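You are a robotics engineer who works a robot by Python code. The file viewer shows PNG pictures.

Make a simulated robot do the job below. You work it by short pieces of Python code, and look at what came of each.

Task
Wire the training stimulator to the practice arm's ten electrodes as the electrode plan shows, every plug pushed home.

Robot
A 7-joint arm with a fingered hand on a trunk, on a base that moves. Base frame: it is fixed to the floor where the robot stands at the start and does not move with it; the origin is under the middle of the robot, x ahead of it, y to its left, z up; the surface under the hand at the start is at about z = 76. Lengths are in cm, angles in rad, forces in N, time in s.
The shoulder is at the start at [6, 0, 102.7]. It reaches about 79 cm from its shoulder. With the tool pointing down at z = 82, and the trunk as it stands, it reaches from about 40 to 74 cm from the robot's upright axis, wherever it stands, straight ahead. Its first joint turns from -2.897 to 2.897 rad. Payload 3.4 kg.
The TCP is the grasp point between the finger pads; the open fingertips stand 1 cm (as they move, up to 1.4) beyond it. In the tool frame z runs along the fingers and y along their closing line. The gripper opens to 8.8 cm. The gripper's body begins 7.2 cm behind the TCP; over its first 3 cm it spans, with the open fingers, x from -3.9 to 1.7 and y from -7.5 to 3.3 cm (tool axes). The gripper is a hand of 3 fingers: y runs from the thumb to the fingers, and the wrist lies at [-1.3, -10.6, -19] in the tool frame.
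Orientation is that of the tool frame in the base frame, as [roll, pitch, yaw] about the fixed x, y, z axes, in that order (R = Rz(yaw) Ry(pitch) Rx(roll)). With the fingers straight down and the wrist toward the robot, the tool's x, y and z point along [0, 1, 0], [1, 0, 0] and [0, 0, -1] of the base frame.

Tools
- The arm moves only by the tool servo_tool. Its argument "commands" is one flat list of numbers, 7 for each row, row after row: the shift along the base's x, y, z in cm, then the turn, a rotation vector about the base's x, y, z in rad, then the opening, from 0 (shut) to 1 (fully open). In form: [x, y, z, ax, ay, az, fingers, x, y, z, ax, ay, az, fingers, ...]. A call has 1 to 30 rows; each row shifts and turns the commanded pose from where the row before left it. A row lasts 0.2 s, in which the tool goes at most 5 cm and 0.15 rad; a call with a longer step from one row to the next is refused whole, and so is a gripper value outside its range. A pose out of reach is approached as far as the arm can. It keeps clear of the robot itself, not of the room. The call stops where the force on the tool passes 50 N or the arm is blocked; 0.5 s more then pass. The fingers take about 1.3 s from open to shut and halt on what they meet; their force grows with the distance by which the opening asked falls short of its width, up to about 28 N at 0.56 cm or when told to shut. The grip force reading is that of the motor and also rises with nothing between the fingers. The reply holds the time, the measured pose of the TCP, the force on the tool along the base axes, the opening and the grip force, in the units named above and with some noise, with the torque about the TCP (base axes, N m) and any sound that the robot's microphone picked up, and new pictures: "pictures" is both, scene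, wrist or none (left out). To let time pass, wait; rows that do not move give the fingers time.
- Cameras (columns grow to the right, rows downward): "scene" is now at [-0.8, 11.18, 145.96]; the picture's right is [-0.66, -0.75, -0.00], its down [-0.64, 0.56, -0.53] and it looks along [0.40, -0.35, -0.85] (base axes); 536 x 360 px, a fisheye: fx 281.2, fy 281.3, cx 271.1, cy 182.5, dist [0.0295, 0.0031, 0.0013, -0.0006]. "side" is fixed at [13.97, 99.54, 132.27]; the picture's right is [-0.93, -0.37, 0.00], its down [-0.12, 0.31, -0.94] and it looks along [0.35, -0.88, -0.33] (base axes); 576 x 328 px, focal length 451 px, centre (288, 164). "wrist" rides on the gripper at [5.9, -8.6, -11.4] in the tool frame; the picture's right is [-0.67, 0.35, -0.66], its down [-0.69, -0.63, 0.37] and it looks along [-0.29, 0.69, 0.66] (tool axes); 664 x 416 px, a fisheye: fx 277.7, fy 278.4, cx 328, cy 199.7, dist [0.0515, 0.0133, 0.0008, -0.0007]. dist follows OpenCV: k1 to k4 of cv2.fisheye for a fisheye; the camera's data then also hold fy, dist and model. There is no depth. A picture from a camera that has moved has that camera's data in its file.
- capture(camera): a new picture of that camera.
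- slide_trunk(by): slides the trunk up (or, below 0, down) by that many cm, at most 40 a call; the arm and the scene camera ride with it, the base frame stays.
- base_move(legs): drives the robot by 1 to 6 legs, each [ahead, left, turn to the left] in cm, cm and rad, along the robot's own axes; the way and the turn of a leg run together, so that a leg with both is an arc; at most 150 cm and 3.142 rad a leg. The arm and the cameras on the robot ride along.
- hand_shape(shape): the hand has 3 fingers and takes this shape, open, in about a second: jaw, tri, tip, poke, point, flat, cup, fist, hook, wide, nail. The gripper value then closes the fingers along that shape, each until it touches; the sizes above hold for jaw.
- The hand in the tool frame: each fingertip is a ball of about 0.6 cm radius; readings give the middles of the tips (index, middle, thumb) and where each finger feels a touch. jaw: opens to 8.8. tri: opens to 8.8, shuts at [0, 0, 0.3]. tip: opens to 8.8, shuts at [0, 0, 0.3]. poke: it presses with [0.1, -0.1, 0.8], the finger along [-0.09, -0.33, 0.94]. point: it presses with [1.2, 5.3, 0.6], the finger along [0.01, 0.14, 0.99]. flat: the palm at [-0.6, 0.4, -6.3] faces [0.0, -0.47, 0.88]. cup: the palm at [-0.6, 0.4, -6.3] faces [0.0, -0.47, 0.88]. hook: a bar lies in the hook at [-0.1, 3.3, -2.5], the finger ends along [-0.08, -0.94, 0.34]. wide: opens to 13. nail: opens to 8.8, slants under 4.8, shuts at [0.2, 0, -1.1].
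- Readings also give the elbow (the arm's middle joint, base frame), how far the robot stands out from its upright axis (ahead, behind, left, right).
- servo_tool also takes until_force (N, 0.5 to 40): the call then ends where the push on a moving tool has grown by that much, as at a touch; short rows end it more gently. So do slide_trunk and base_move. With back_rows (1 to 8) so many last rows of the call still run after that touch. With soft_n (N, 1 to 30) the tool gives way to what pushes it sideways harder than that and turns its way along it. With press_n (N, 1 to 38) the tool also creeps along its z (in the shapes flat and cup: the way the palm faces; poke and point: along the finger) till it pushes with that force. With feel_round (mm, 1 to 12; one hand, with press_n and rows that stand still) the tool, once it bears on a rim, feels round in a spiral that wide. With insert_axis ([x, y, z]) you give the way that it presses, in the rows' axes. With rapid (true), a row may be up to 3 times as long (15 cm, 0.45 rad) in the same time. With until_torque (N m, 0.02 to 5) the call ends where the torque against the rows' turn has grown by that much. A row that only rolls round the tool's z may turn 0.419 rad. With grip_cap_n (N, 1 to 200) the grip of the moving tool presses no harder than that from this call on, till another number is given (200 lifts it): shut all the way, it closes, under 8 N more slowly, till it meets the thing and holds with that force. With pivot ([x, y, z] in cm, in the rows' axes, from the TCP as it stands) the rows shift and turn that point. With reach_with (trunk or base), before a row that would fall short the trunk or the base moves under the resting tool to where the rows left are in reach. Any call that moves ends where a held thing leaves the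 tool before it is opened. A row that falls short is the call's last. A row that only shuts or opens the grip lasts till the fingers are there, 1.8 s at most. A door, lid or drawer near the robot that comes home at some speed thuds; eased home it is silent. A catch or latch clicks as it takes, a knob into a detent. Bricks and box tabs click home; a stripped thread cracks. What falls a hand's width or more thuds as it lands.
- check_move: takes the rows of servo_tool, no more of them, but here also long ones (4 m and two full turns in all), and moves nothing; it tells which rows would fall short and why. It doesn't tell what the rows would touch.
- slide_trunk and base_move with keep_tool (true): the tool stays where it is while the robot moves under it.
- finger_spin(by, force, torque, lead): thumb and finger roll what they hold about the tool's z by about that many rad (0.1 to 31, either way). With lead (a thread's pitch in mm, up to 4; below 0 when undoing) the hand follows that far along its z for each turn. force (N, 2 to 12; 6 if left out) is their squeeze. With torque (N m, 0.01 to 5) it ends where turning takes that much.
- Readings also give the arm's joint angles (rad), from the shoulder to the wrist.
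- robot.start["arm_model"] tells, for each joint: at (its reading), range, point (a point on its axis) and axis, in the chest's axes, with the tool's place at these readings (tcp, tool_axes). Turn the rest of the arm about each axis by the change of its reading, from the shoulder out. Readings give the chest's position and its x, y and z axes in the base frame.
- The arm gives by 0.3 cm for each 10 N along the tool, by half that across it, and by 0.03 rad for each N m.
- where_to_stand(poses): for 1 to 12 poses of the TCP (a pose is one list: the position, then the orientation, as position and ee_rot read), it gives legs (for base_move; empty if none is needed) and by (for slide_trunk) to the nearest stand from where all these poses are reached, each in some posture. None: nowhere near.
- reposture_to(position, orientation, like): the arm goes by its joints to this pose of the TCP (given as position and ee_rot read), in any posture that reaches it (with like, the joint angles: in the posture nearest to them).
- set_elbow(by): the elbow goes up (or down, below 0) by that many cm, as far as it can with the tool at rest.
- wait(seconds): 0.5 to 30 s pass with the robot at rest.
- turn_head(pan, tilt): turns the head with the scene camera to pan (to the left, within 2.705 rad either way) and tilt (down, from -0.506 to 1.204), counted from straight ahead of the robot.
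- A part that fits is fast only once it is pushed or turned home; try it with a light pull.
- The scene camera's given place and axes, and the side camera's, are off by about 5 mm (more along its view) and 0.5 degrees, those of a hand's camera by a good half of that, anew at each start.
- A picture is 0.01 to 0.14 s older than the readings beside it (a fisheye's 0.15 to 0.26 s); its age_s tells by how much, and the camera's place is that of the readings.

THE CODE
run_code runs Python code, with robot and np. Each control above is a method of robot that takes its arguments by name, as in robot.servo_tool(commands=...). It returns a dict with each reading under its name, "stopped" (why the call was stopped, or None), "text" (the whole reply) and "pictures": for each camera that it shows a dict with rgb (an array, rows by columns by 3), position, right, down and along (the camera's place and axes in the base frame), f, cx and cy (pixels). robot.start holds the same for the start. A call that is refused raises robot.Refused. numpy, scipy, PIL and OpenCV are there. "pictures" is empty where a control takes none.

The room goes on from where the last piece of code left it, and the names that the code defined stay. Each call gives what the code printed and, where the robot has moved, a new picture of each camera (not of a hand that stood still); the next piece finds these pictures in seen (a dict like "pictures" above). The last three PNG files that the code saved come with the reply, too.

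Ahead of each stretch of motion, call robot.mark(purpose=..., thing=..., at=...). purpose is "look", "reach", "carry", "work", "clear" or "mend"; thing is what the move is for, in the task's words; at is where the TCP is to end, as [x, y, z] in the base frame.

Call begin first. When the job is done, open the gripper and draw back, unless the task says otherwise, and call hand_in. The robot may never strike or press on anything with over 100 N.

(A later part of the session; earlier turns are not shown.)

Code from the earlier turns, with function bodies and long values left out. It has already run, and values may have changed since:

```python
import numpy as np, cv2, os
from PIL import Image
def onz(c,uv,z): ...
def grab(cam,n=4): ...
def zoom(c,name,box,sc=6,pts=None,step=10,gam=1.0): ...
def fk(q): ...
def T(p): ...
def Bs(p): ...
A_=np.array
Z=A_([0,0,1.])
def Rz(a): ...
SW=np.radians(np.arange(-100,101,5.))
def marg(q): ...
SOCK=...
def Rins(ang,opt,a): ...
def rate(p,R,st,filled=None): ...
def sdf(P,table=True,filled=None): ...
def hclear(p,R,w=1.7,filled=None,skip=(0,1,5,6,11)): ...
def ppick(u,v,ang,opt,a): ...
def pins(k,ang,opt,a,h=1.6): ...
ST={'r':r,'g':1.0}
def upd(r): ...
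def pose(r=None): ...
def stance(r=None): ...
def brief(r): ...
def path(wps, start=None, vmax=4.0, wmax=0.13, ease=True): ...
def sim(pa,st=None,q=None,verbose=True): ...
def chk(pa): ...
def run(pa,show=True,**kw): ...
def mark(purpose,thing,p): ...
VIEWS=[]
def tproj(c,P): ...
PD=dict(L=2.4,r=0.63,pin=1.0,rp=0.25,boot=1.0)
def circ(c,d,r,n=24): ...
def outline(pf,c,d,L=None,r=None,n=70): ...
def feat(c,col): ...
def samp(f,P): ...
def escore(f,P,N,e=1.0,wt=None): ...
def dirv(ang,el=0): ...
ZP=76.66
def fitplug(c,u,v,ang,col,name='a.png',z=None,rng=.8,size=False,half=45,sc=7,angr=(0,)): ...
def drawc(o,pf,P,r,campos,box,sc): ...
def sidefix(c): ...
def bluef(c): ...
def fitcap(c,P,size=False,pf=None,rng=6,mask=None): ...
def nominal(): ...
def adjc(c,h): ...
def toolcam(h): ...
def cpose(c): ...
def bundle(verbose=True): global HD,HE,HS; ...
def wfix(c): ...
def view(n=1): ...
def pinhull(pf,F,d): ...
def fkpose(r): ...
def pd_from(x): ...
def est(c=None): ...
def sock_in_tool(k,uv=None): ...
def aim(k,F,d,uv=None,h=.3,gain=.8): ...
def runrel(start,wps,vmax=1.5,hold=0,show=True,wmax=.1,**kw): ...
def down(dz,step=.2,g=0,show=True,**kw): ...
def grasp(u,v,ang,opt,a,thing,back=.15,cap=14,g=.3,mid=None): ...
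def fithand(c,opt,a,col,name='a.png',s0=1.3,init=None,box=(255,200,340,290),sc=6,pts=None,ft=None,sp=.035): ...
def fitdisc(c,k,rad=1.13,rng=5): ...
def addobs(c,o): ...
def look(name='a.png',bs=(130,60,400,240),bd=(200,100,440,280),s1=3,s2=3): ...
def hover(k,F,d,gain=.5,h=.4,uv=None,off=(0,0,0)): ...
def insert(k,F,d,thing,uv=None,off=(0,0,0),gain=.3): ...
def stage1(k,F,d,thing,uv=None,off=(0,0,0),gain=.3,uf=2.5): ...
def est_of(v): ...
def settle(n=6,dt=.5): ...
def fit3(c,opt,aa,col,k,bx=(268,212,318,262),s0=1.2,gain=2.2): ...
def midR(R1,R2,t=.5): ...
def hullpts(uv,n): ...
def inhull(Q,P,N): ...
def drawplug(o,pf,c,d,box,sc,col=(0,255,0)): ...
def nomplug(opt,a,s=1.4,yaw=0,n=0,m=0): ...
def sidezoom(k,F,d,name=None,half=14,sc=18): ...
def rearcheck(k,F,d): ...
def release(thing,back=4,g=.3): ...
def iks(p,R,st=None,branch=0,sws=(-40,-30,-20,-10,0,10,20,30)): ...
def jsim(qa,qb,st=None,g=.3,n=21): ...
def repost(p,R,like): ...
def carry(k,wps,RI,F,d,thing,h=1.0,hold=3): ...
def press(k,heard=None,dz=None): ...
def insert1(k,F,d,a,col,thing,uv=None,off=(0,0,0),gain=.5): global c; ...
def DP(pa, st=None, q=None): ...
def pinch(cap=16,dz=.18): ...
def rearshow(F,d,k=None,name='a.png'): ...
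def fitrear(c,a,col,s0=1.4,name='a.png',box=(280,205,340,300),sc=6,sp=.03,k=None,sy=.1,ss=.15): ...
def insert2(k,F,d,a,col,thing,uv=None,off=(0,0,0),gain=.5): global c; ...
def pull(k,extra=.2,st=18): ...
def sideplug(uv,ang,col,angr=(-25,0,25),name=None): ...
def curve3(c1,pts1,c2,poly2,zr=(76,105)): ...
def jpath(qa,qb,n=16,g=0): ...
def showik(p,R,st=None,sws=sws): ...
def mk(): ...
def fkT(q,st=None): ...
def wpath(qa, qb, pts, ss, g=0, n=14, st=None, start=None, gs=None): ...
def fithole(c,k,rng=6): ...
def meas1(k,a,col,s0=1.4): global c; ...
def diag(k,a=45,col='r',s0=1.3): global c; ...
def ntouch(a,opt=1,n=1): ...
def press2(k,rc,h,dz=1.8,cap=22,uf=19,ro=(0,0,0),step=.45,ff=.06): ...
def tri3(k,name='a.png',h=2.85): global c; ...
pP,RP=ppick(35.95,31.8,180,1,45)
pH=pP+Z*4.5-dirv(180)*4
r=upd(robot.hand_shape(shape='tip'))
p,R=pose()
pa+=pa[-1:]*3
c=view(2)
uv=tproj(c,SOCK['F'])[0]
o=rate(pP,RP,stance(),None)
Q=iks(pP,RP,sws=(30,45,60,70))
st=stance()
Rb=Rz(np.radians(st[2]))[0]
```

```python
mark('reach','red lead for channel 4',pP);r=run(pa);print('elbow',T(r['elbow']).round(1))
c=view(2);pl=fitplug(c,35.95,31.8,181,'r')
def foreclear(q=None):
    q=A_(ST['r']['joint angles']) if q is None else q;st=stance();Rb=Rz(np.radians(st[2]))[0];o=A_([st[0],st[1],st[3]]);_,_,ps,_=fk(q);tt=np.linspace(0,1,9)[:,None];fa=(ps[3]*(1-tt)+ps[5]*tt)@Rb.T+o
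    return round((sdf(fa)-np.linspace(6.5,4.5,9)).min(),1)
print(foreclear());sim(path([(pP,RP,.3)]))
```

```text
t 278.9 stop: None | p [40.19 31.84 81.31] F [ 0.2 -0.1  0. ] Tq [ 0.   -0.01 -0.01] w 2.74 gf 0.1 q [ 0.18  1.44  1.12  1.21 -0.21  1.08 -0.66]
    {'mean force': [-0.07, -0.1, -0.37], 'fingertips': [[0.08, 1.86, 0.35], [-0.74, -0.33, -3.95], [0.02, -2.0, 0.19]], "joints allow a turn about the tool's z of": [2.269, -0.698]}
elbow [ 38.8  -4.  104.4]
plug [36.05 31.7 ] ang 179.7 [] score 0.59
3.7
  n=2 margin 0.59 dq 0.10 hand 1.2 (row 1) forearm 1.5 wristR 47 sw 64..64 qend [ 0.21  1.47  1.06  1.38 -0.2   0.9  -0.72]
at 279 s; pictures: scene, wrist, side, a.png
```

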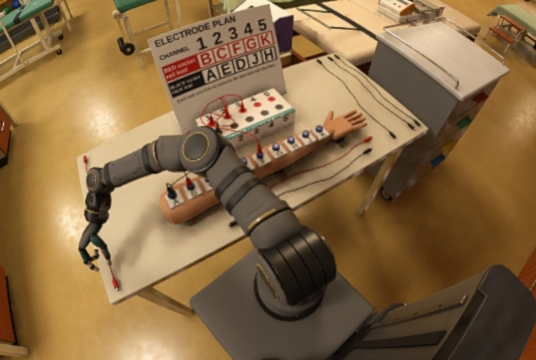

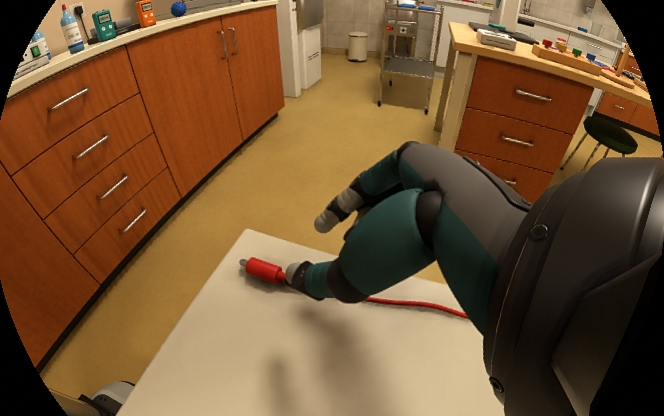

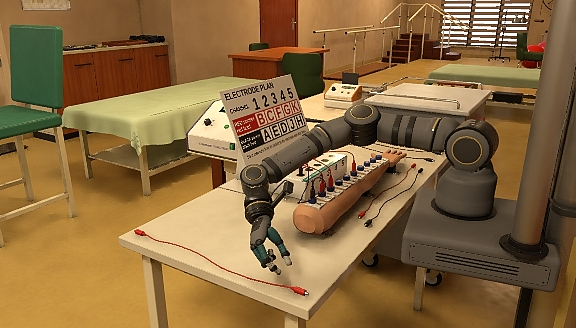

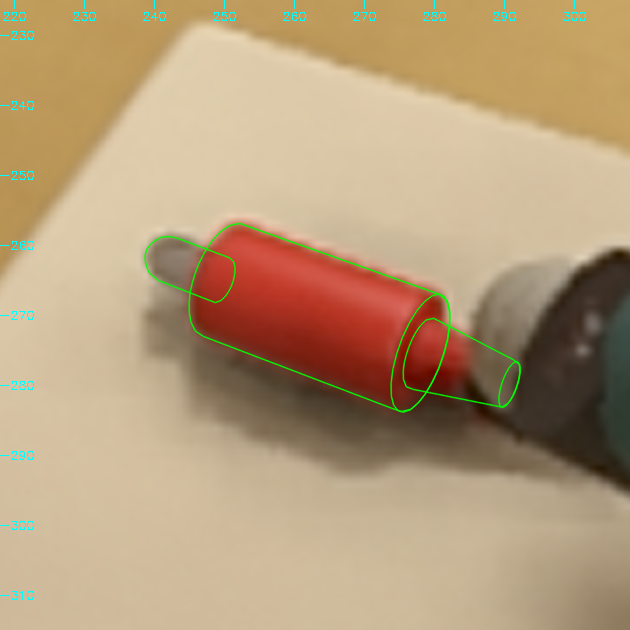

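```python
mark('reach','red lead for channel 4',pP);r=upd(robot.set_elbow(by=4));brief(r);print(T(r['elbow']).round(1),foreclear())
c=view(2);pl=fitplug(c,*pl,'r',name=None)
r=grasp(*pl,1,45,'red lead for channel 4',back=.35)
r=pinch(dz=.22);ntouch(45)
c=view(2);F,d=fithand(c,1,45,'r',s0=1.55,name='a.png',box=(235,195,355,285))
```

```text
t 280.1 stop: None | p [40.25 31.75 81.37] F [-0.4 -0.2 -0.1] Tq [-0.03 -0.02  0.01] w 2.74 gf 0.1 q [ 0.08  1.27  0.84  1.22  0.16  1.08 -0.86]
    {'fingertips': [[0.08, 1.86, 0.35], [-0.74, -0.33, -3.95], [0.02, -2.0, 0.19]]}
[ 37.7  -1.1 107.5] 5.7
plug [35.95 31.81] ang 179.4 [] score 0.56
t 282.7 stop: stopped in row 5: the force on the tool changed by as much as was asked; the commanded pose now lies on the row's line, as far along as the tool got | p [36.54 31.9  76.95] F [ 0.7 -0.8  1.6] Tq [ 0.02  0.   -0.04] w 2.49 gf 0.1 q [ 0.09  1.31  0.83  1.37  0.16  0.91 -0.92]
    {'fingertips': [[0.01, 1.87, 0.38], [-0.74, -0.33, -3.95], [0.02, -2.0, 0.19]], 'touch': [[-0.36, 2.12, 1.05], None, [-0.3, -2.11, 1.09]], "joints allow a turn about the tool's z of": [2.443, -0.873], 'stopped in row 5': "the force on the tool changed by as much as was asked; the commanded pose now lies on the row's line, as far along as the tool got"}
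t 283.8 stop: None | p [36.54 31.91 76.91] F [0.5 0.6 4.8] Tq [-0.    0.02 -0.04] w 0.79 gf 4.1 q [ 0.09  1.32  0.83  1.36  0.16  0.92 -0.92]
    {'fingertips': [[-0.04, 0.98, 0.5], [-0.74, -0.33, -3.95], [0.1, -1.31, 0.23]], 'touch': [[-0.3, 1.03, 0.74], None, [-0.12, -1.14, 0.7]], "joints allow a turn about the tool's z of": [2.443, -0.873]}
touch offsets [-0.35, -0.49] tip distance 2.31
inhand pitch 45.4 yaw -2.5 s 1.44 n 0.03 m 0.03 tip [ 1.73 -0.2   2.05] score 57
at 284 s; pictures: scene, wrist, side, a.png
```

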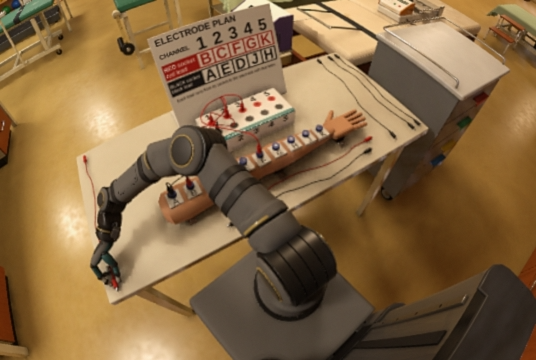

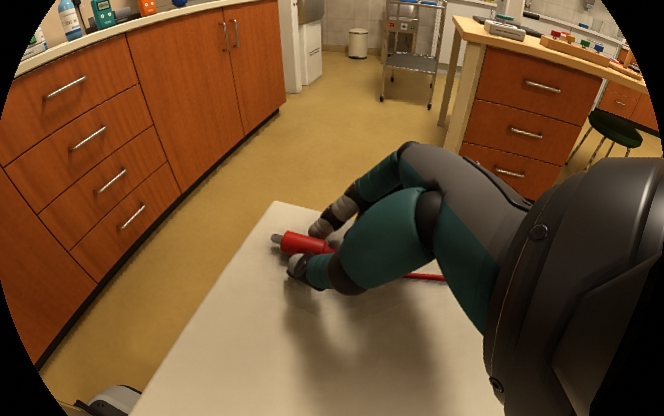

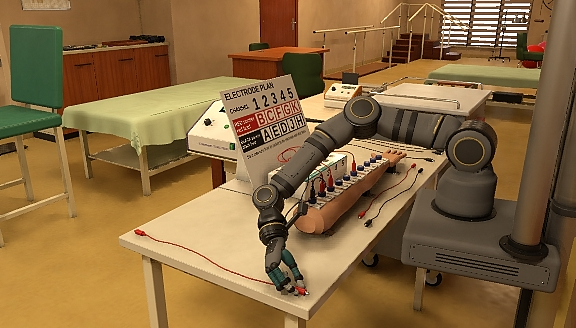

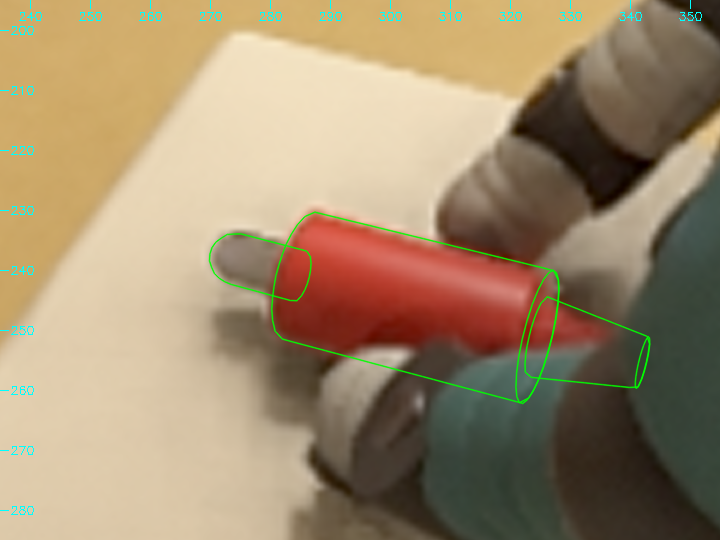

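```python
r=upd(robot.servo_tool(commands=[0,0,.2,0,0,0,0]+[0,0,0,0,0,0,0]*3,grip_cap_n=16));brief(r);ntouch(45)
c=view(2);F,d=fithand(c,1,45,'r',s0=1.5,name='a.png',box=(235,195,355,285))
```

```text
t 285.0 stop: None | p [36.51 31.85 76.87] F [ 0.3 -0.6  1. ] Tq [-0.04  0.02  0.02] w 0.83 gf 7.3 q [ 0.09  1.32  0.83  1.36  0.16  0.91 -0.92]
    {'mean force': [-0.18, -0.18, 1.26], 'fingertips': [[0.28, 0.85, 0.41], [-0.75, -0.28, -4.75], [0.11, -1.12, 0.18]], 'touch': [[0.08, 0.57, 0.3], None, [0.18, -0.71, 0.25]], "joints allow a turn about the tool's z of": [2.443, -0.873]}
touch offsets [-0.06, -0.0] tip distance 1.99
inhand pitch 45.3 yaw -7.6 s 1.41 n -0.09 m 0.01 tip [ 1.78 -0.41  2.02] score 58
at 285 s; pictures: scene, wrist, side, a.png
```

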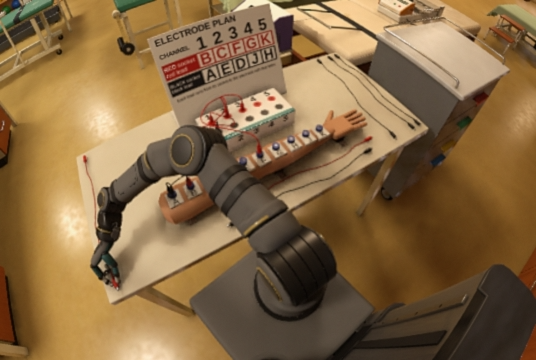

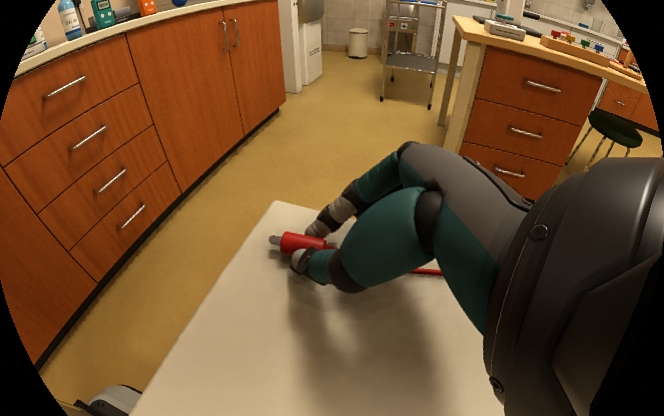

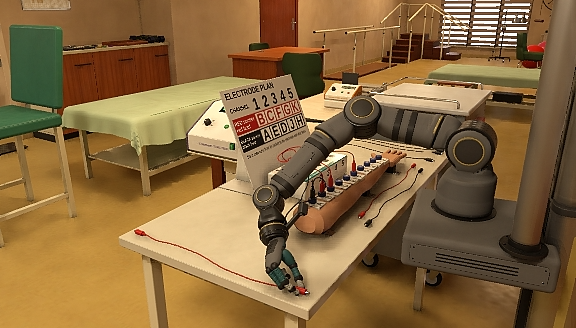

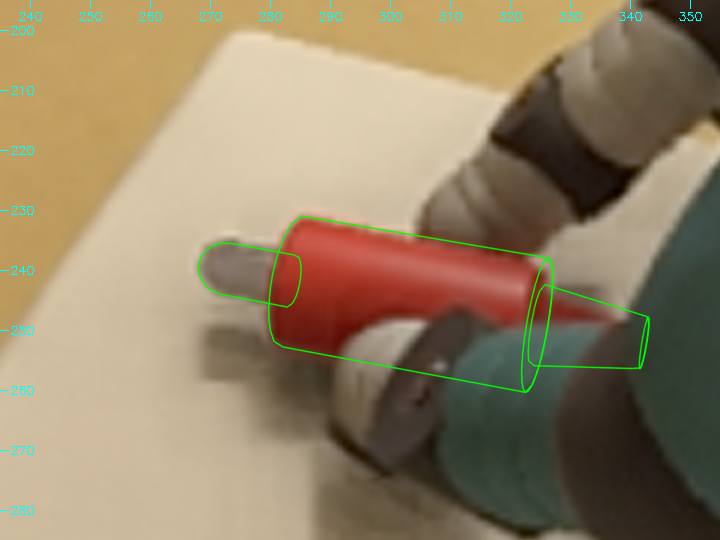

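```python
Fn,dn=nomplug(1,45,1.4);p,R=pose();RI=Rins(0,1,45)
wps=[(p+Z*.3,R,0),(p+A_([2,-1.5,7]),R,0),(A_([46,16,96.]),midR(R,RI,.3),0),(A_([53,-2,102.]),midR(R,RI,.62),0),(A_([61,-21,100.]),midR(R,RI,.95),0)]
r=carry('r4',wps,RI,Fn,dn,'red plug to red socket 4')
if r is not None:
    settle();F,d,uv=meas1('r4',45,'r')
```

```text
n=27 margin 0.40 dq 0.23 hand 2.4 (row 23) forearm 4.9 wristR 38 sw 26..54 qend [ 1.29  1.3   1.    0.96  0.03  1.06 -2.6 ]
  check: every row is in reach
  home clear (np.float64(1.4), 10)
t 291.1 stop: None | p [ 67.08 -29.96  86.17] F [ 0.1 -0.2  0. ] Tq [ 0.02 -0.03 -0.01] w 0.84 gf 7.3 q [ 1.28  1.33  1.02  0.93 -0.01  1.07 -2.59]
    {'mean force': [-0.18, 0.09, -0.21], 'fingertips': [[0.17, 0.83, 0.3], [-0.68, -0.15, -4.98], [0.25, -1.21, 0.33]], 'touch': [[0.09, 0.53, 0.3], None, [0.23, -0.8, 0.34]], "joints allow a turn about the tool's z of": [1.745, -1.047]}
settled after 1 [0.17 0.83 0.3 ] [ 0.25 -1.21  0.33]
socket (array([-0.7,  3.1]), np.float64(0.77))
inhand pitch 44.3 yaw 1.2 s 1.36 n -0.15 m -0.00 tip [ 1.76 -0.12  2.03] score 53
sock px pred [257.5 227.5] seen [257.5 227.9] shift [ 0.02 -0.01  0.01]
tip-socket [ 0.17 -0.13  0.95] lean deg 1.5
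at 292 s; pictures: scene, wrist, side, b.png
```

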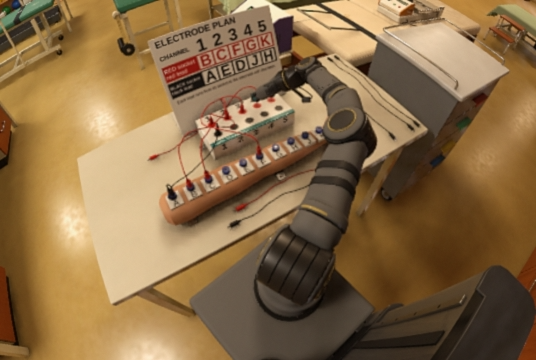

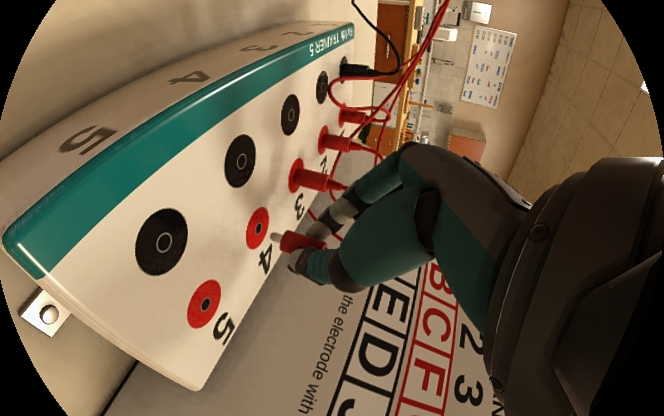

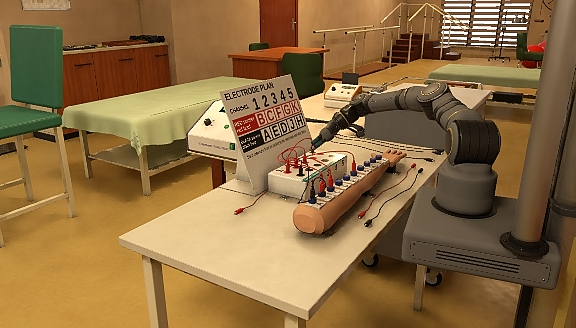

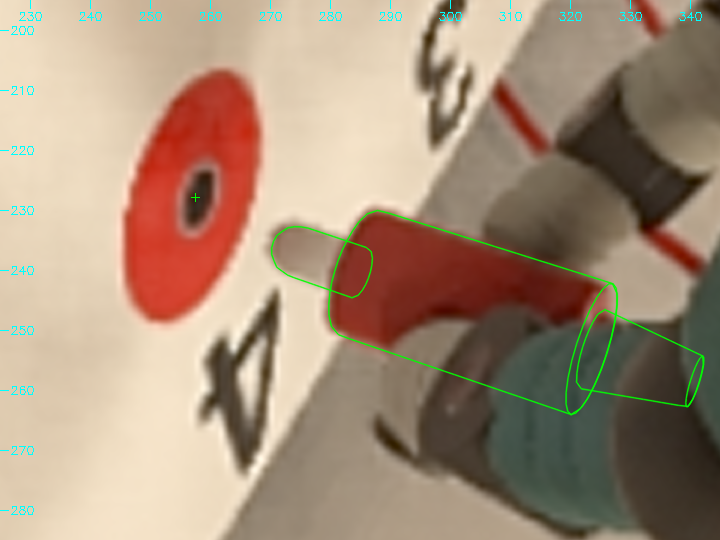

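```python
def insert3(k,F,d,a,col,thing,h,uv=None,gain=.6,opt=1):
    global c
    dep=stage1(k,F,d,thing,uv=uv,gain=gain);ok=False;heard=ST['r'].get('heard')
    c=view(2)
    F2,d2=fithand(c,1,a,col,s0=1.4,name='b.png',box=(235,195,345,285),pts=tproj(c,[SOCK[k]])) if opt==1 else fitrear(c,a,col,s0=1.4,k=k,sc=5)
    ch=np.degrees(np.arccos(min(1,d@d2)));p,R=est(VIEWS[-1]);dw=R@d2;print('change of lean %.1f'%ch,'dir',dw.round(3));ST['rc']=A_([dw[0],dw[1],0])*1.3-R[:,1]*A_([1,1,0])*.06
    if dep>.12 and ch<6:
        ok=press3(k,ST['rc'],thing,dz=1.85-dep)
        c=view(1);Image.fromarray(zoom(c,None,(235,195,355,295),6,gam=.65)).save('a.png')
    return ok
def press3(k,rc,thing,dz=1.6,cap=22,uf=16,step=.25,ff=.1):
    p,R=pose();y=R[:,1]*A_([1,1,0]);mark('work',thing,p-Z*.8);n=int(np.ceil(dz/step));cm=[]
    for i in range(n): cm+=list(Bs(rc*(.5 if i<2 else 0)+(-Z-y*ff)*dz/n))+[0,0,0,0]
    r=upd(robot.servo_tool(commands=cm,until_force=uf,grip_cap_n=cap));heard=r.get('heard')
    print('press depth %.2f'%(ST['z0']-est()[0][2]),'F',T(r['wrist_force']).round(1),'heard',heard,'gf',r['grasp_force'],'stopped' if r['stopped'] else '',A_(r['fingertips'])[[0,2]].tolist())
    return pull(k) if heard else False
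ok=insert3('r4',F,d,45,'r','red plug into red socket 4',0,uv=uv);brief(ST['r'])
if not ok:diag('r4')
```

```text
sock px pred [257.5 227.5] seen [257.5 227.9] shift [ 0.02 -0.01  0.01]
tip-socket [ 0.17 -0.13  0.95] lean deg 1.5
stage1 depth 0.14 F [-0.1 -0.6 -0.5] None stopped xy err [-0.09  0.13] tip shift [[0.0, 0.0, 0.0], [-0.16, 0.11, -0.14]]
inhand pitch 45.5 yaw -2.6 s 1.48 n -0.21 m -0.01 tip [ 1.68 -0.22  2.13] score 49
change of lean 3.9 dir [ 0.019 -0.051 -0.999]
press depth 1.22 F [-1.   0.9 13.9] heard snap gf 21.6  [[0.17, 0.83, 0.3], [0.07, -1.01, 0.2]]
pull n=1 depth 1.05 F [-1.3  2.4 -2.3] mean [-0.15, 2.46, -1.05] None
HOLDS
t 297.1 stop: None | p [ 67.01 -29.95  84.22] F [-1.3  2.4 -2.3] Tq [0.01 0.05 0.06] w 0.7 gf 21.9 q [ 1.29  1.36  1.02  0.95 -0.01  1.03 -2.63]
    {'mean force': [-0.15, 2.46, -1.05], 'fingertips': [[0.17, 0.83, 0.3], [-0.68, -0.15, -4.98], [0.22, -1.03, 0.22]], 'touch': [[0.08, 0.46, 0.36], None, [0.18, -0.63, 0.17]], "joints allow a turn about the tool's z of": [1.571, -1.222]}
at 297 s; pictures: scene, wrist, side, b.png, a.png
```

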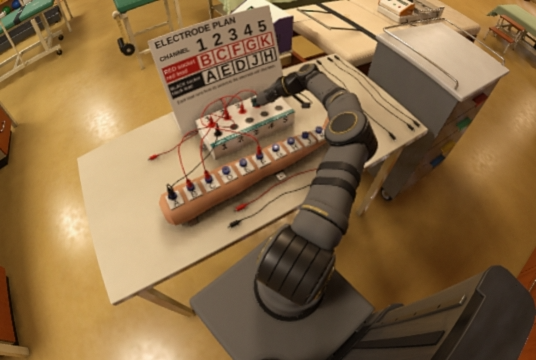

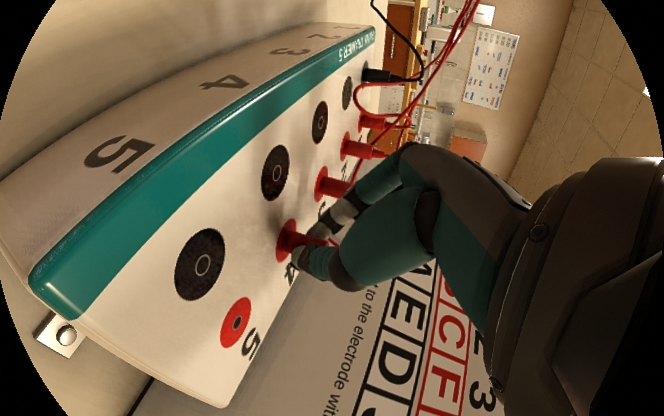

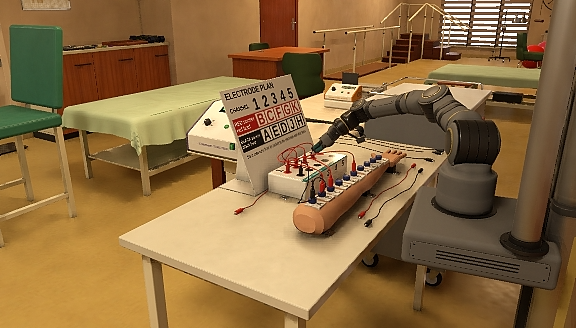

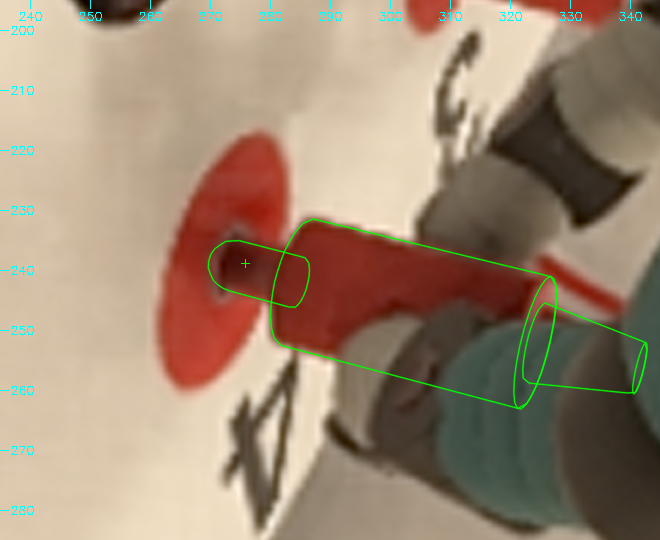

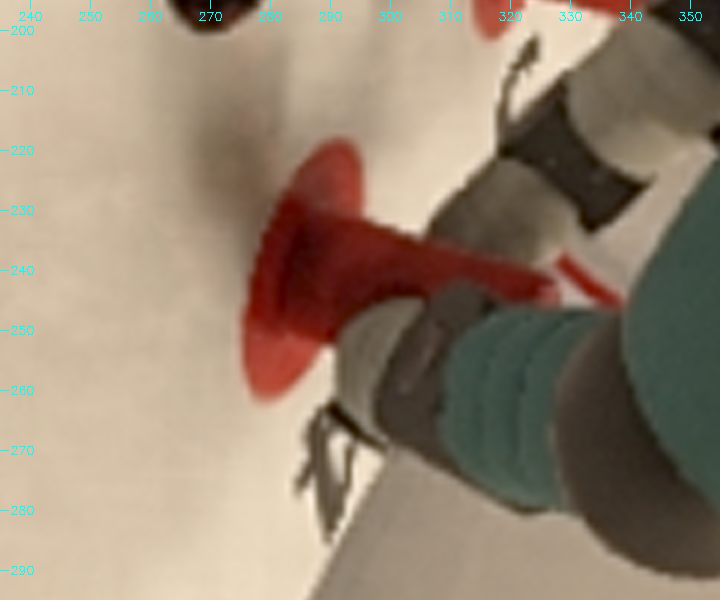

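```python
pl=sideplug((239,211),85,'r',name='a.png')
Cs=adjc(grab('scene',3),HS);print(T(onz(Cs,(153,157.5),ZP)))
for a in (30,35,40,45):
    pP,RP=ppick(*pl,1,a);o=rate(pP,RP,stance(),None);print(a,hclear(pP,RP),{int(round(np.degrees(s))):round(float(x),1) for s,x in zip(SW[::3],o[2][::3]) if s>=-30})
    print('   wrist',(pP+RP@A_([-1.3,-10.6,-19])).round(1))
for h in (0,15,30,45):
    pI,RI=pins('G',h,1,40);print('G',h,hclear(pI,RI));showik(pI,RI,sws=(0,30,60,75,90))
look('b.png',bs=(130,70,330,220),bd=(220,120,400,240),s1=4,s2=5)
```

```text
plug [70.37  7.65] ang 94.0 [] score 0.64
[70.145  8.009 76.66 ]
30 (np.float64(1.9), 10) {-100: -0.8, -85: 1.0, -70: 2.8, -55: 4.5, -40: 5.4, -25: 5.8, -10: 6.0, 5: 6.1, 20: 6.1, 35: 5.9, 50: 5.5, 65: 5.1, 80: 4.5, 95: 3.7}
   wrist [60.6 -3.8 92.8]
35 (np.float64(1.7), 10) {-100: -1.7, -85: 0.2, -70: 2.0, -55: 3.7, -40: 4.8, -25: 5.0, -10: 5.0, 5: 5.0, 20: 5.0, 35: 5.0, 50: 5.0, 65: 5.0, 80: 4.1, 95: 2.6}
   wrist [60.7 -5.2 91.8]
40 (np.float64(1.5), 10) {-100: -2.5, -85: -0.6, -70: 1.2, -55: 3.1, -40: 3.4, -25: 3.4, -10: 3.4, 5: 3.4, 20: 3.4, 35: 3.4, 50: 3.4, 65: 3.4, 80: 2.9, 95: 1.5}
   wrist [60.7 -6.5 90.6]
45 (np.float64(1.2), 10) {-100: -2.9, -85: -1.3, -70: 0.6, -55: 1.7, -40: 1.7, -25: 1.7, -10: 1.7, 5: 1.7, 20: 1.7, 35: 1.7, 50: 1.7, 65: 1.7, 80: 1.7, 95: 0.4}
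   wrist [60.8 -7.6 89.4]
G 0 (np.float64(1.5), 10)
  b 0 sw 0 [1.12 0.49 0.   2.07 1.13 1.21 2.66] m 0.34
  b 0 sw 60 [ 2.2   1.13  1.27  2.07 -0.04  0.76 -2.79] m 0.21
  b 0 sw 75 [ 2.26  1.36  1.39  2.07 -0.41  0.8  -2.5 ] m 0.49
  b 0 sw 90 [ 2.29  1.6   1.5   2.07 -0.72  0.91 -2.27] m 0.46
  b 1 sw 0 [ 1.12  0.49  0.    2.07 -2.01 -1.21 -0.48] m 0.49
  b 1 sw 30 [ 1.91  0.71  0.88  2.07 -2.48 -0.89 -0.19] m 0.38
  b 1 sw 75 [ 2.26  1.36  1.39  2.07  2.73 -0.8   0.64] m 0.13
  b 1 sw 90 [ 2.29  1.6   1.5   2.07  2.42 -0.91  0.87] m 0.44
G 15 (np.float64(2.1), 5)
  b 0 sw 0 [1.11 0.6  0.   1.86 0.93 1.38 2.66] m 0.34
  b 0 sw 60 [ 2.05  1.17  1.22  1.86 -0.08  1.05 -2.89] m 0.11
  b 0 sw 75 [ 2.11  1.38  1.38  1.86 -0.36  1.09 -2.67] m 0.33
  b 0 sw 90 [ 2.14  1.61  1.51  1.86 -0.62  1.18 -2.49] m 0.45
  b 1 sw 0 [ 1.11  0.6   0.    1.86 -2.21 -1.38 -0.48] m 0.63
  b 1 sw 30 [ 1.76  0.78  0.78  1.86 -2.66 -1.13 -0.17] m 0.20
  b 1 sw 90 [ 2.14  1.61  1.51  1.86  2.53 -1.18  0.66] m 0.34
G 30 (np.float64(2.2), 5)
  b 0 sw 0 [1.06 0.72 0.   1.65 0.77 1.55 2.64] m 0.36
  b 0 sw 75 [ 1.95  1.4   1.36  1.65 -0.36  1.37 -2.81] m 0.19
  b 0 sw 90 [ 1.97  1.61  1.52  1.65 -0.58  1.45 -2.65] m 0.35
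  b 1 sw 0 [ 1.06  0.72  0.    1.65 -2.37 -1.55 -0.5 ] m 0.45
  b 1 sw 90 [ 1.97  1.61  1.52  1.65  2.56 -1.45  0.49] m 0.30
G 45 (np.float64(2.3), 5)
  b 0 sw 0 [1.01 0.84 0.   1.43 0.63 1.72 2.59] m 0.28
  b 0 sw 30 [1.45 0.96 0.65 1.43 0.23 1.59 2.87] m 0.13
  b 0 sw 90 [ 1.79  1.61  1.53  1.43 -0.59  1.71 -2.81] m 0.19
  b 1 sw 0 [ 1.01  0.84  0.    1.43 -2.51 -1.72 -0.55] m 0.28
  b 1 sw 75 [ 1.77  1.43  1.34  1.43  2.75 -1.63  0.19] m 0.11
  b 1 sw 90 [ 1.79  1.61  1.53  1.43  2.56 -1.71  0.33] m 0.30
at 297 s; pictures: a.png, b.png
```

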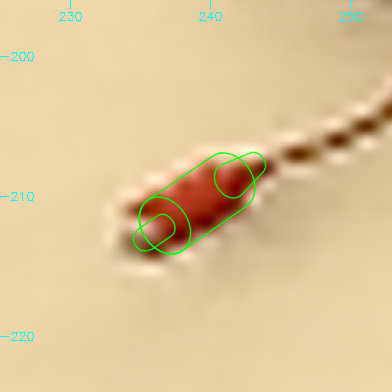

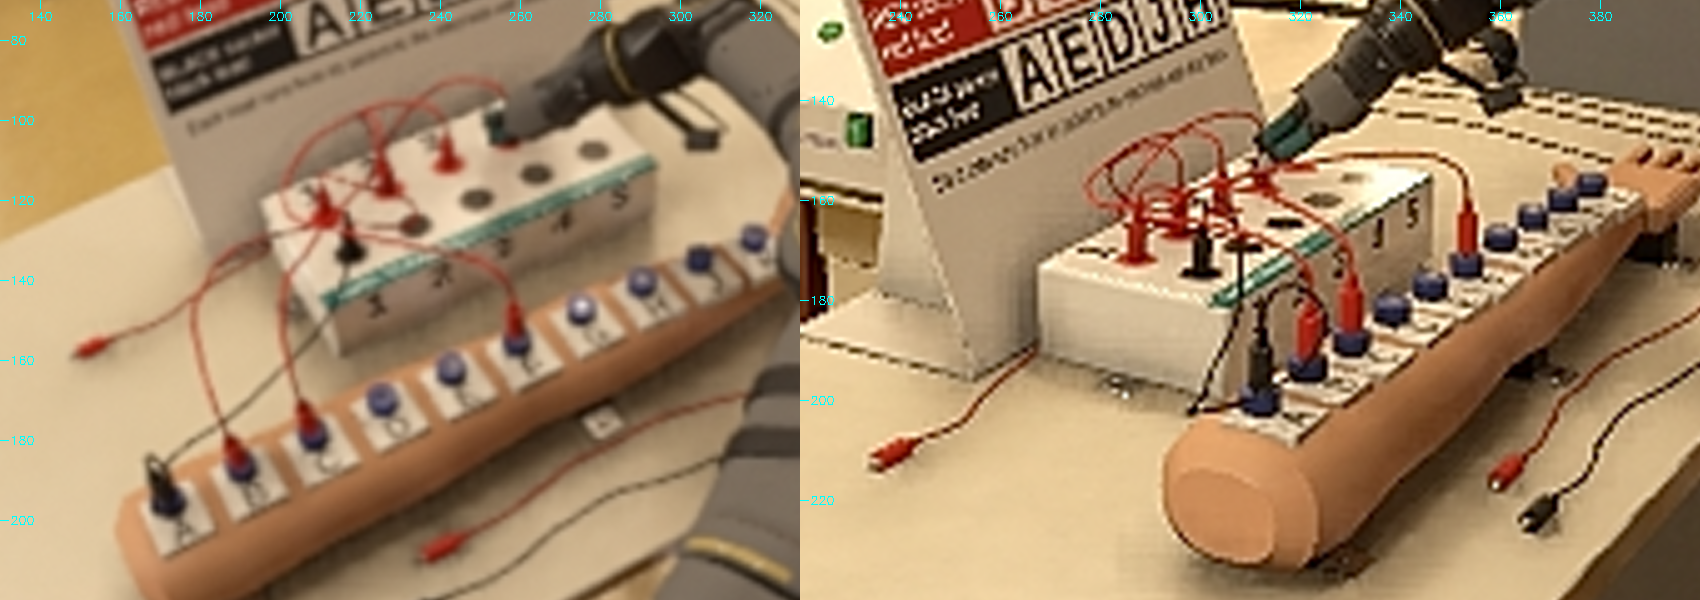

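```python
pl=(70.3,7.8,90);a=35;pP,RP=ppick(*pl,1,a);pH=pP+Z*4.5-dirv(pl[2])*4
p,R=pose()
def mk():
    wps=[(p-R[:,2]*4.5+Z*1.0,R,.3),(p-R[:,2]*8+Z*9,midR(R,RP,.1),.3),(A_([62,-11,101.]),midR(R,RP,.6),.3),(pH+Z*9+A_([-1,0,0]),RP,.3),(pH,RP,.3)]
    pa=path(wps);return pa+pa[-1:]*3
pa=mk();q=sim(pa);t=chk(pa)
if t.startswith('every'):
    release('red plug in red socket 4');pa=mk()
    mark('reach','other plug of the red lead in socket 4',pP);r=run(pa)
    c=view(2);pl=fitplug(c,*pl,'r',angr=(-10,0,10),rng=1.2);print(foreclear())
```

```text
n=25 margin 0.38 dq 0.17 hand 1.6 (row 0) forearm 6.6 wristR 41 sw 22..56 qend [ 0.66  1.04  0.66  1.45  0.52  0.21 -0.56]
  check: every row is in reach
released w 2.76 None None
t 303.5 stop: None | p [70.32  3.53 81.41] F [-0.1 -0.6 -0.3] Tq [-0.    0.01  0.01] w 2.79 gf 0.1 q [ 0.67  1.06  0.66  1.44  0.48  0.22 -0.54]
    {'mean force': [0.25, 0.22, -0.21], 'fingertips': [[0.05, 1.99, 0.28], [-0.73, -0.29, -3.95], [-0.06, -1.94, 0.2]], "joints allow a turn about the tool's z of": [1.571, -1.222]}
plug [70.37  7.82] ang 87.4 [] score 0.56
6.2
at 304 s; pictures: scene, wrist, side, a.png
```

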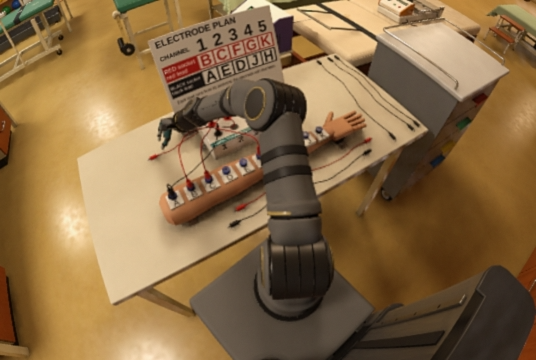

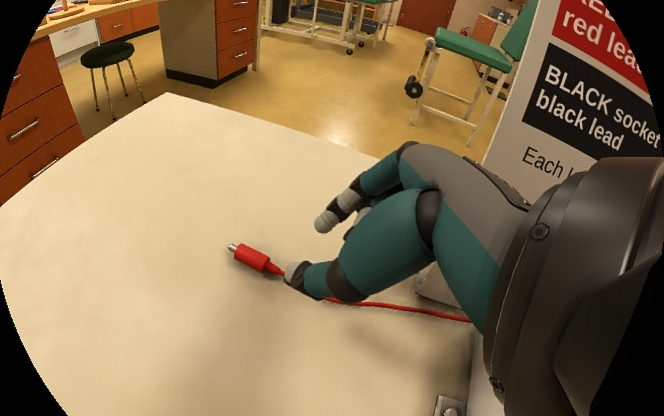

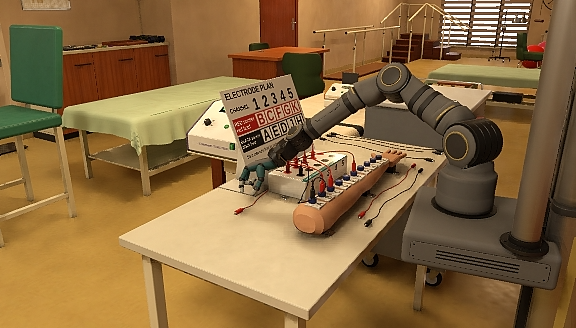

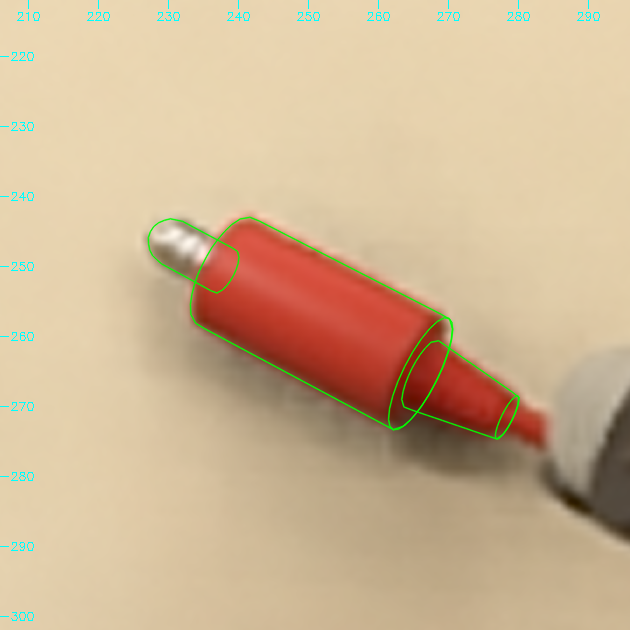

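```python
def pinch2(cap=16,dz=.2):
    r=upd(robot.servo_tool(commands=[0,0,-dz,0,0,0,ST['g']]+[0,0,0,0,0,0,0.0]+[0,0,dz,0,0,0,0.]+[0,0,0,0,0,0,0.]*2,grip_cap_n=cap));ST['g']=0;brief(r);return r
r=grasp(*pl,1,35,'other plug of the red lead in socket 4',back=.3)
r=pinch2();ntouch(35)
c=view(2);F,d=fithand(c,1,35,'r',s0=1.5,name='a.png',box=(235,195,355,285))
```

```text
t 306.4 stop: stopped in row 4: the force on the tool changed by as much as was asked; the commanded pose now lies on the row's line, as far along as the tool got | p [70.49  7.37 77.15] F [ 0.  -0.2  0.2] Tq [-0.   -0.04  0.01] w 2.82 gf 0.1 q [ 0.59  1.18  0.69  1.42  0.48  0.04 -0.54]
    {'fingertips': [[0.05, 1.99, 0.28], [-0.73, -0.29, -3.95], [-0.06, -1.94, 0.2]], "joints allow a turn about the tool's z of": [1.396, -1.222], 'stopped in row 4': "the force on the tool changed by as much as was asked; the commanded pose now lies on the row's line, as far along as the tool got"}
t 308.2 stop: None | p [70.42  7.49 76.96] F [-0.1 -0.4  0.1] Tq [-0.01 -0.    0.03] w 1.01 gf 6.6 q [ 0.6   1.18  0.69  1.42  0.48  0.04 -0.54]
    {'mean force': [-0.1, 0.52, 0.78], 'fingertips': [[0.07, 0.92, 0.23], [-0.72, -0.31, -4.33], [-0.03, -1.07, 0.14]], 'touch': [[0.11, 0.58, 0.39], None, [0.07, -0.7, 0.17]], "joints allow a turn about the tool's z of": [1.396, -1.222]}
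touch offsets [-0.11, 0.03] tip distance 1.99
inhand pitch 35.2 yaw -5.0 s 1.54 n -0.18 m 0.00 tip [ 1.94 -0.26  1.76] score 57
at 308 s; pictures: scene, wrist, side, a.png
```

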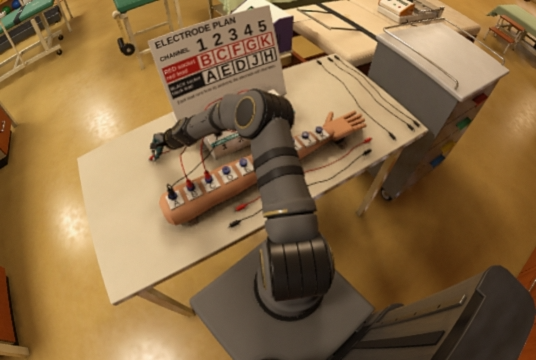

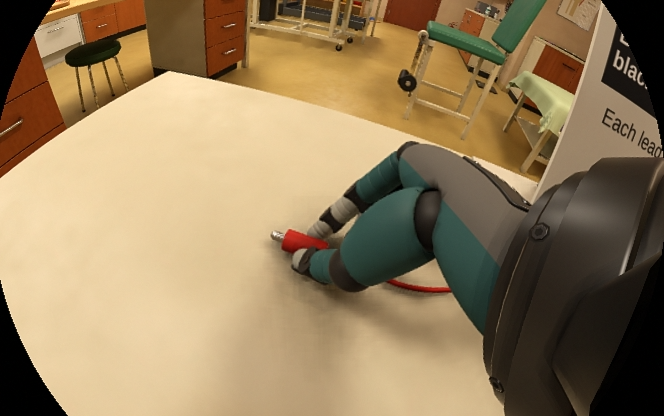

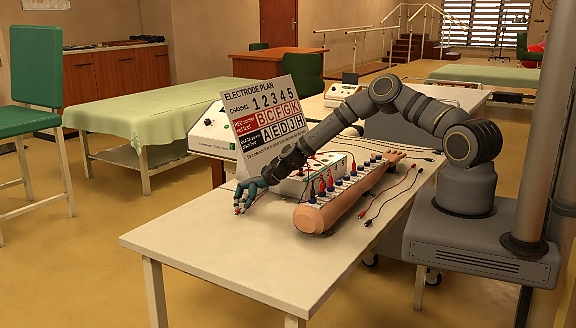

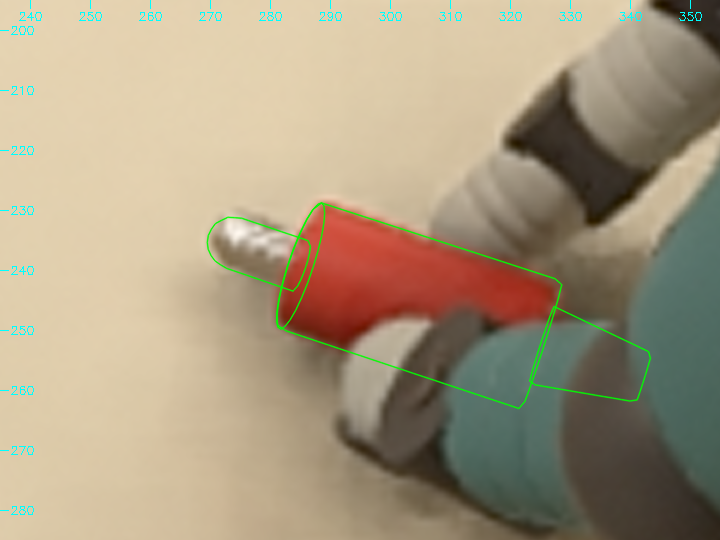

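```python
Fn,dn=nomplug(1,35,1.5);p,R=pose();RI=Rins(12,1,35);pI=SOCK['G']+Z*1-RI@(Fn+dn*PD['pin'])
wps=[(p+Z*.3,R,0),(p+A_([-.5,-1,7]),midR(R,RI,.04),0),(A_([68,1,100.]),midR(R,RI,.18),0),(A_([65,-8,113.]),midR(R,RI,.4),0),(A_([57,-19,117.]),midR(R,RI,.68),0),(A_([49,-24.5,106.]),midR(R,RI,.92),0)]
pa=path(wps+[(pI+Z*7,RI,0),(pI,RI,0)]);pa+=pa[-1:]*3
q=sim(pa);t=chk(pa);print(DP(pa));print([round(float(np.linalg.norm(x[0]-SOCK['r4']-Z*3.5)),0) for x in pa]);print([(w[1]@dn).round(2).tolist() for w in wps])
```

```text
n=27 margin -0.04 dq 0.25 hand 3.0 (row 23) forearm 6.1 wristR 38 sw 18..70 qend [ 2.17  1.29  1.35  1.93 -0.19  1.01 -2.81]
  check: every row is in reach
(np.float64(0.46), array([ 2.21,  1.6 ,  1.52,  1.93, -0.56,  1.1 , -2.53]))
[38.0, 37.0, 36.0, 35.0, 34.0, 34.0, 34.0, 34.0, 35.0, 35.0, 35.0, 34.0, 34.0, 34.0, 34.0, 33.0, 31.0, 29.0, 27.0, 26.0, 24.0, 22.0, 21.0, 21.0, 21.0, 21.0, 21.0]
[[0.05, 1.0, -0.0], [-0.01, 1.0, -0.05], [-0.17, 0.96, -0.22], [-0.34, 0.78, -0.52], [-0.31, 0.43, -0.85], [-0.1, 0.1, -0.99]]
at 308 s; pictures: scene, wrist, side
```

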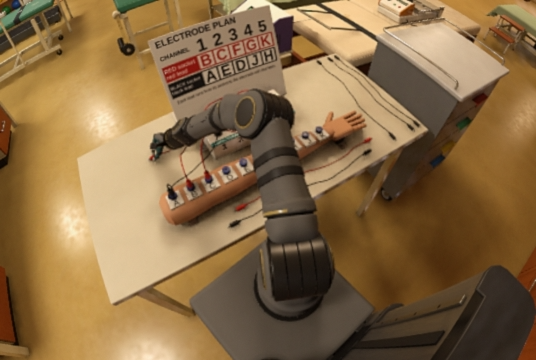

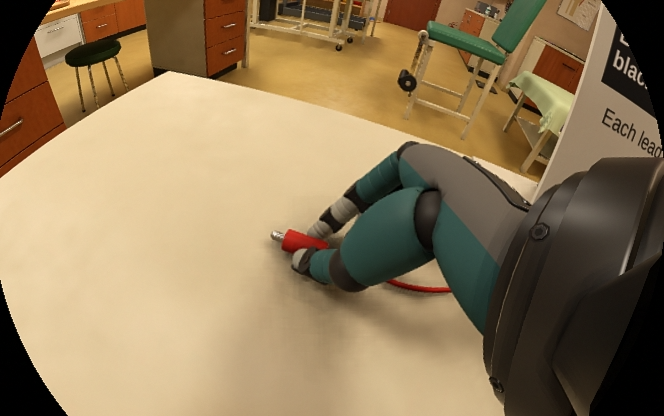

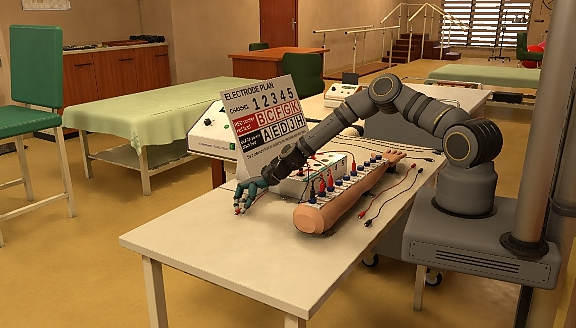

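```python
wps=[(p+Z*.3,R,0),(p+A_([-.5,-.7,7]),midR(R,RI,.04),0),(A_([68,2,100.]),midR(R,RI,.16),0),(A_([65,-7,114.]),midR(R,RI,.38),0),(A_([57,-19,118.]),midR(R,RI,.65),0),(A_([49,-24.5,106.]),midR(R,RI,.9),0)]
r=carry('G',wps,RI,Fn,dn,'red plug to electrode G')
if r is not None:
    settle();F,d,uv=meas1('G',35,'r',1.5)
```

```text
n=27 margin -0.13 dq 0.26 hand 3.0 (row 23) forearm 6.1 wristR 38 sw 12..68 qend [ 2.16  1.26  1.33  1.93 -0.15  1.   -2.84]
  check: every row is in reach
  home clear (np.float64(1.9), 5)
t 313.9 stop: None | p [ 46.77 -24.49  88.57] F [ 0.9  0.5 -1. ] Tq [ 0.01 -0.02 -0.02] w 1.05 gf 7.7 q [ 2.14  1.21  1.29  1.93 -0.07  0.99 -2.9 ]
    {'mean force': [-0.09, 0.13, -0.62], 'fingertips': [[0.07, 0.92, 0.23], [-0.72, -0.2, -4.87], [0.42, -1.17, 0.21]], 'touch': [[0.13, 0.59, 0.37], None, [0.31, -0.7, 0.16]], "joints allow a turn about the tool's z of": [1.222, -1.571]}
settled after 3 [0.07 0.92 0.23] [ 0.09 -1.11  0.18]
socket (array([-0.3, -0.4]), np.float64(0.34))
inhand pitch 34.0 yaw 2.1 s 1.51 n -0.22 m -0.02 tip [2.   0.01 1.76] score 50
sock px pred [255.7 223. ] seen [256.3 222. ] shift [-0.05  0.05  0.01]
tip-socket [ 0.07 -0.05  1.04] lean deg 2.3
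at 315 s; pictures: scene, wrist, side, b.png
```

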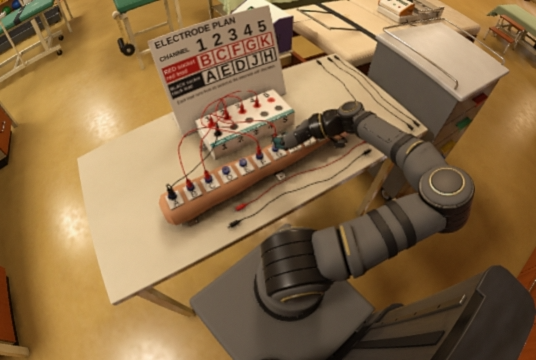

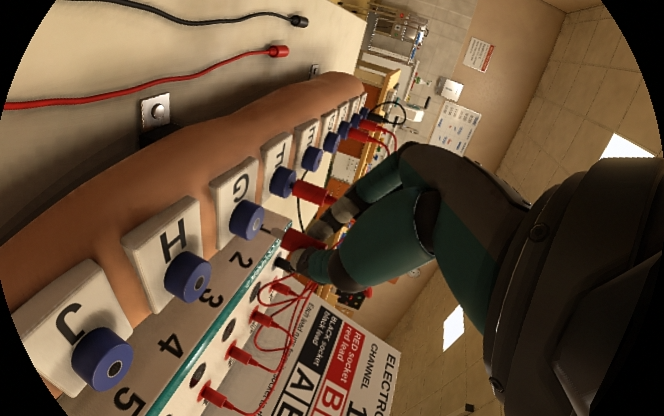

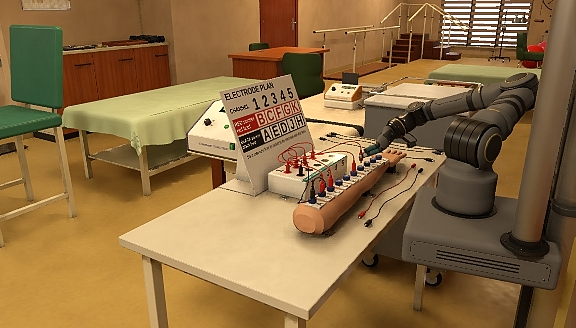

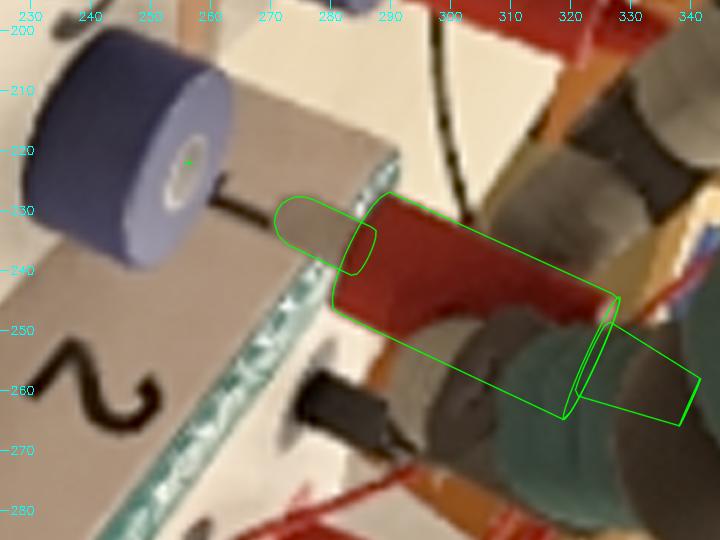

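```python
uv=A_([255.9,223.6])
ok=insert3('G',F,d,35,'r','red plug into electrode G',12,uv=uv,gain=.4);brief(ST['r'])
if not ok:diag('G',35,'r',1.4)
```

```text
sock px pred [255.7 223. ] seen [255.9 223.6] shift [ 0.03 -0.01  0.02]
tip-socket [-0.    0.01  1.03] lean deg 2.3
stage1 depth 0.23 F [-0.8  0.5 -0.4] None stopped xy err [-0.05  0.06] tip shift [[0.0, 0.0, 0.0], [0.0, 0.0, 0.0]]
inhand pitch 35.6 yaw -0.1 s 1.45 n -0.24 m -0.01 tip [ 1.89 -0.09  1.79] score 49
change of lean 2.8 dir [ 0.019 -0.015 -1.   ]
press depth 1.19 F [-1.1  3.3 15.1] heard snap gf 21.9  [[0.07, 0.92, 0.23], [0.02, -0.84, 0.12]]
pull n=1 depth 0.90 F [-0.5  3.  -3.5] mean [-0.46, 2.75, -3.39] None
HOLDS
t 320.5 stop: None | p [ 46.79 -24.86  86.67] F [-0.5  3.  -3.5] Tq [-0.   -0.03  0.06] w 0.84 gf 22.5 q [ 2.17  1.42  1.36  1.92 -0.35  1.   -2.75]
    {'mean force': [-0.46, 2.75, -3.39], 'fingertips': [[0.07, 0.92, 0.23], [-0.72, -0.2, -4.87], [0.19, -0.93, 0.2]], 'touch': [[0.04, 0.7, 0.37], None, [0.17, -0.5, 0.21]], "joints allow a turn about the tool's z of": [1.047, -1.571]}
at 321 s; pictures: scene, wrist, side, b.png, a.png
```

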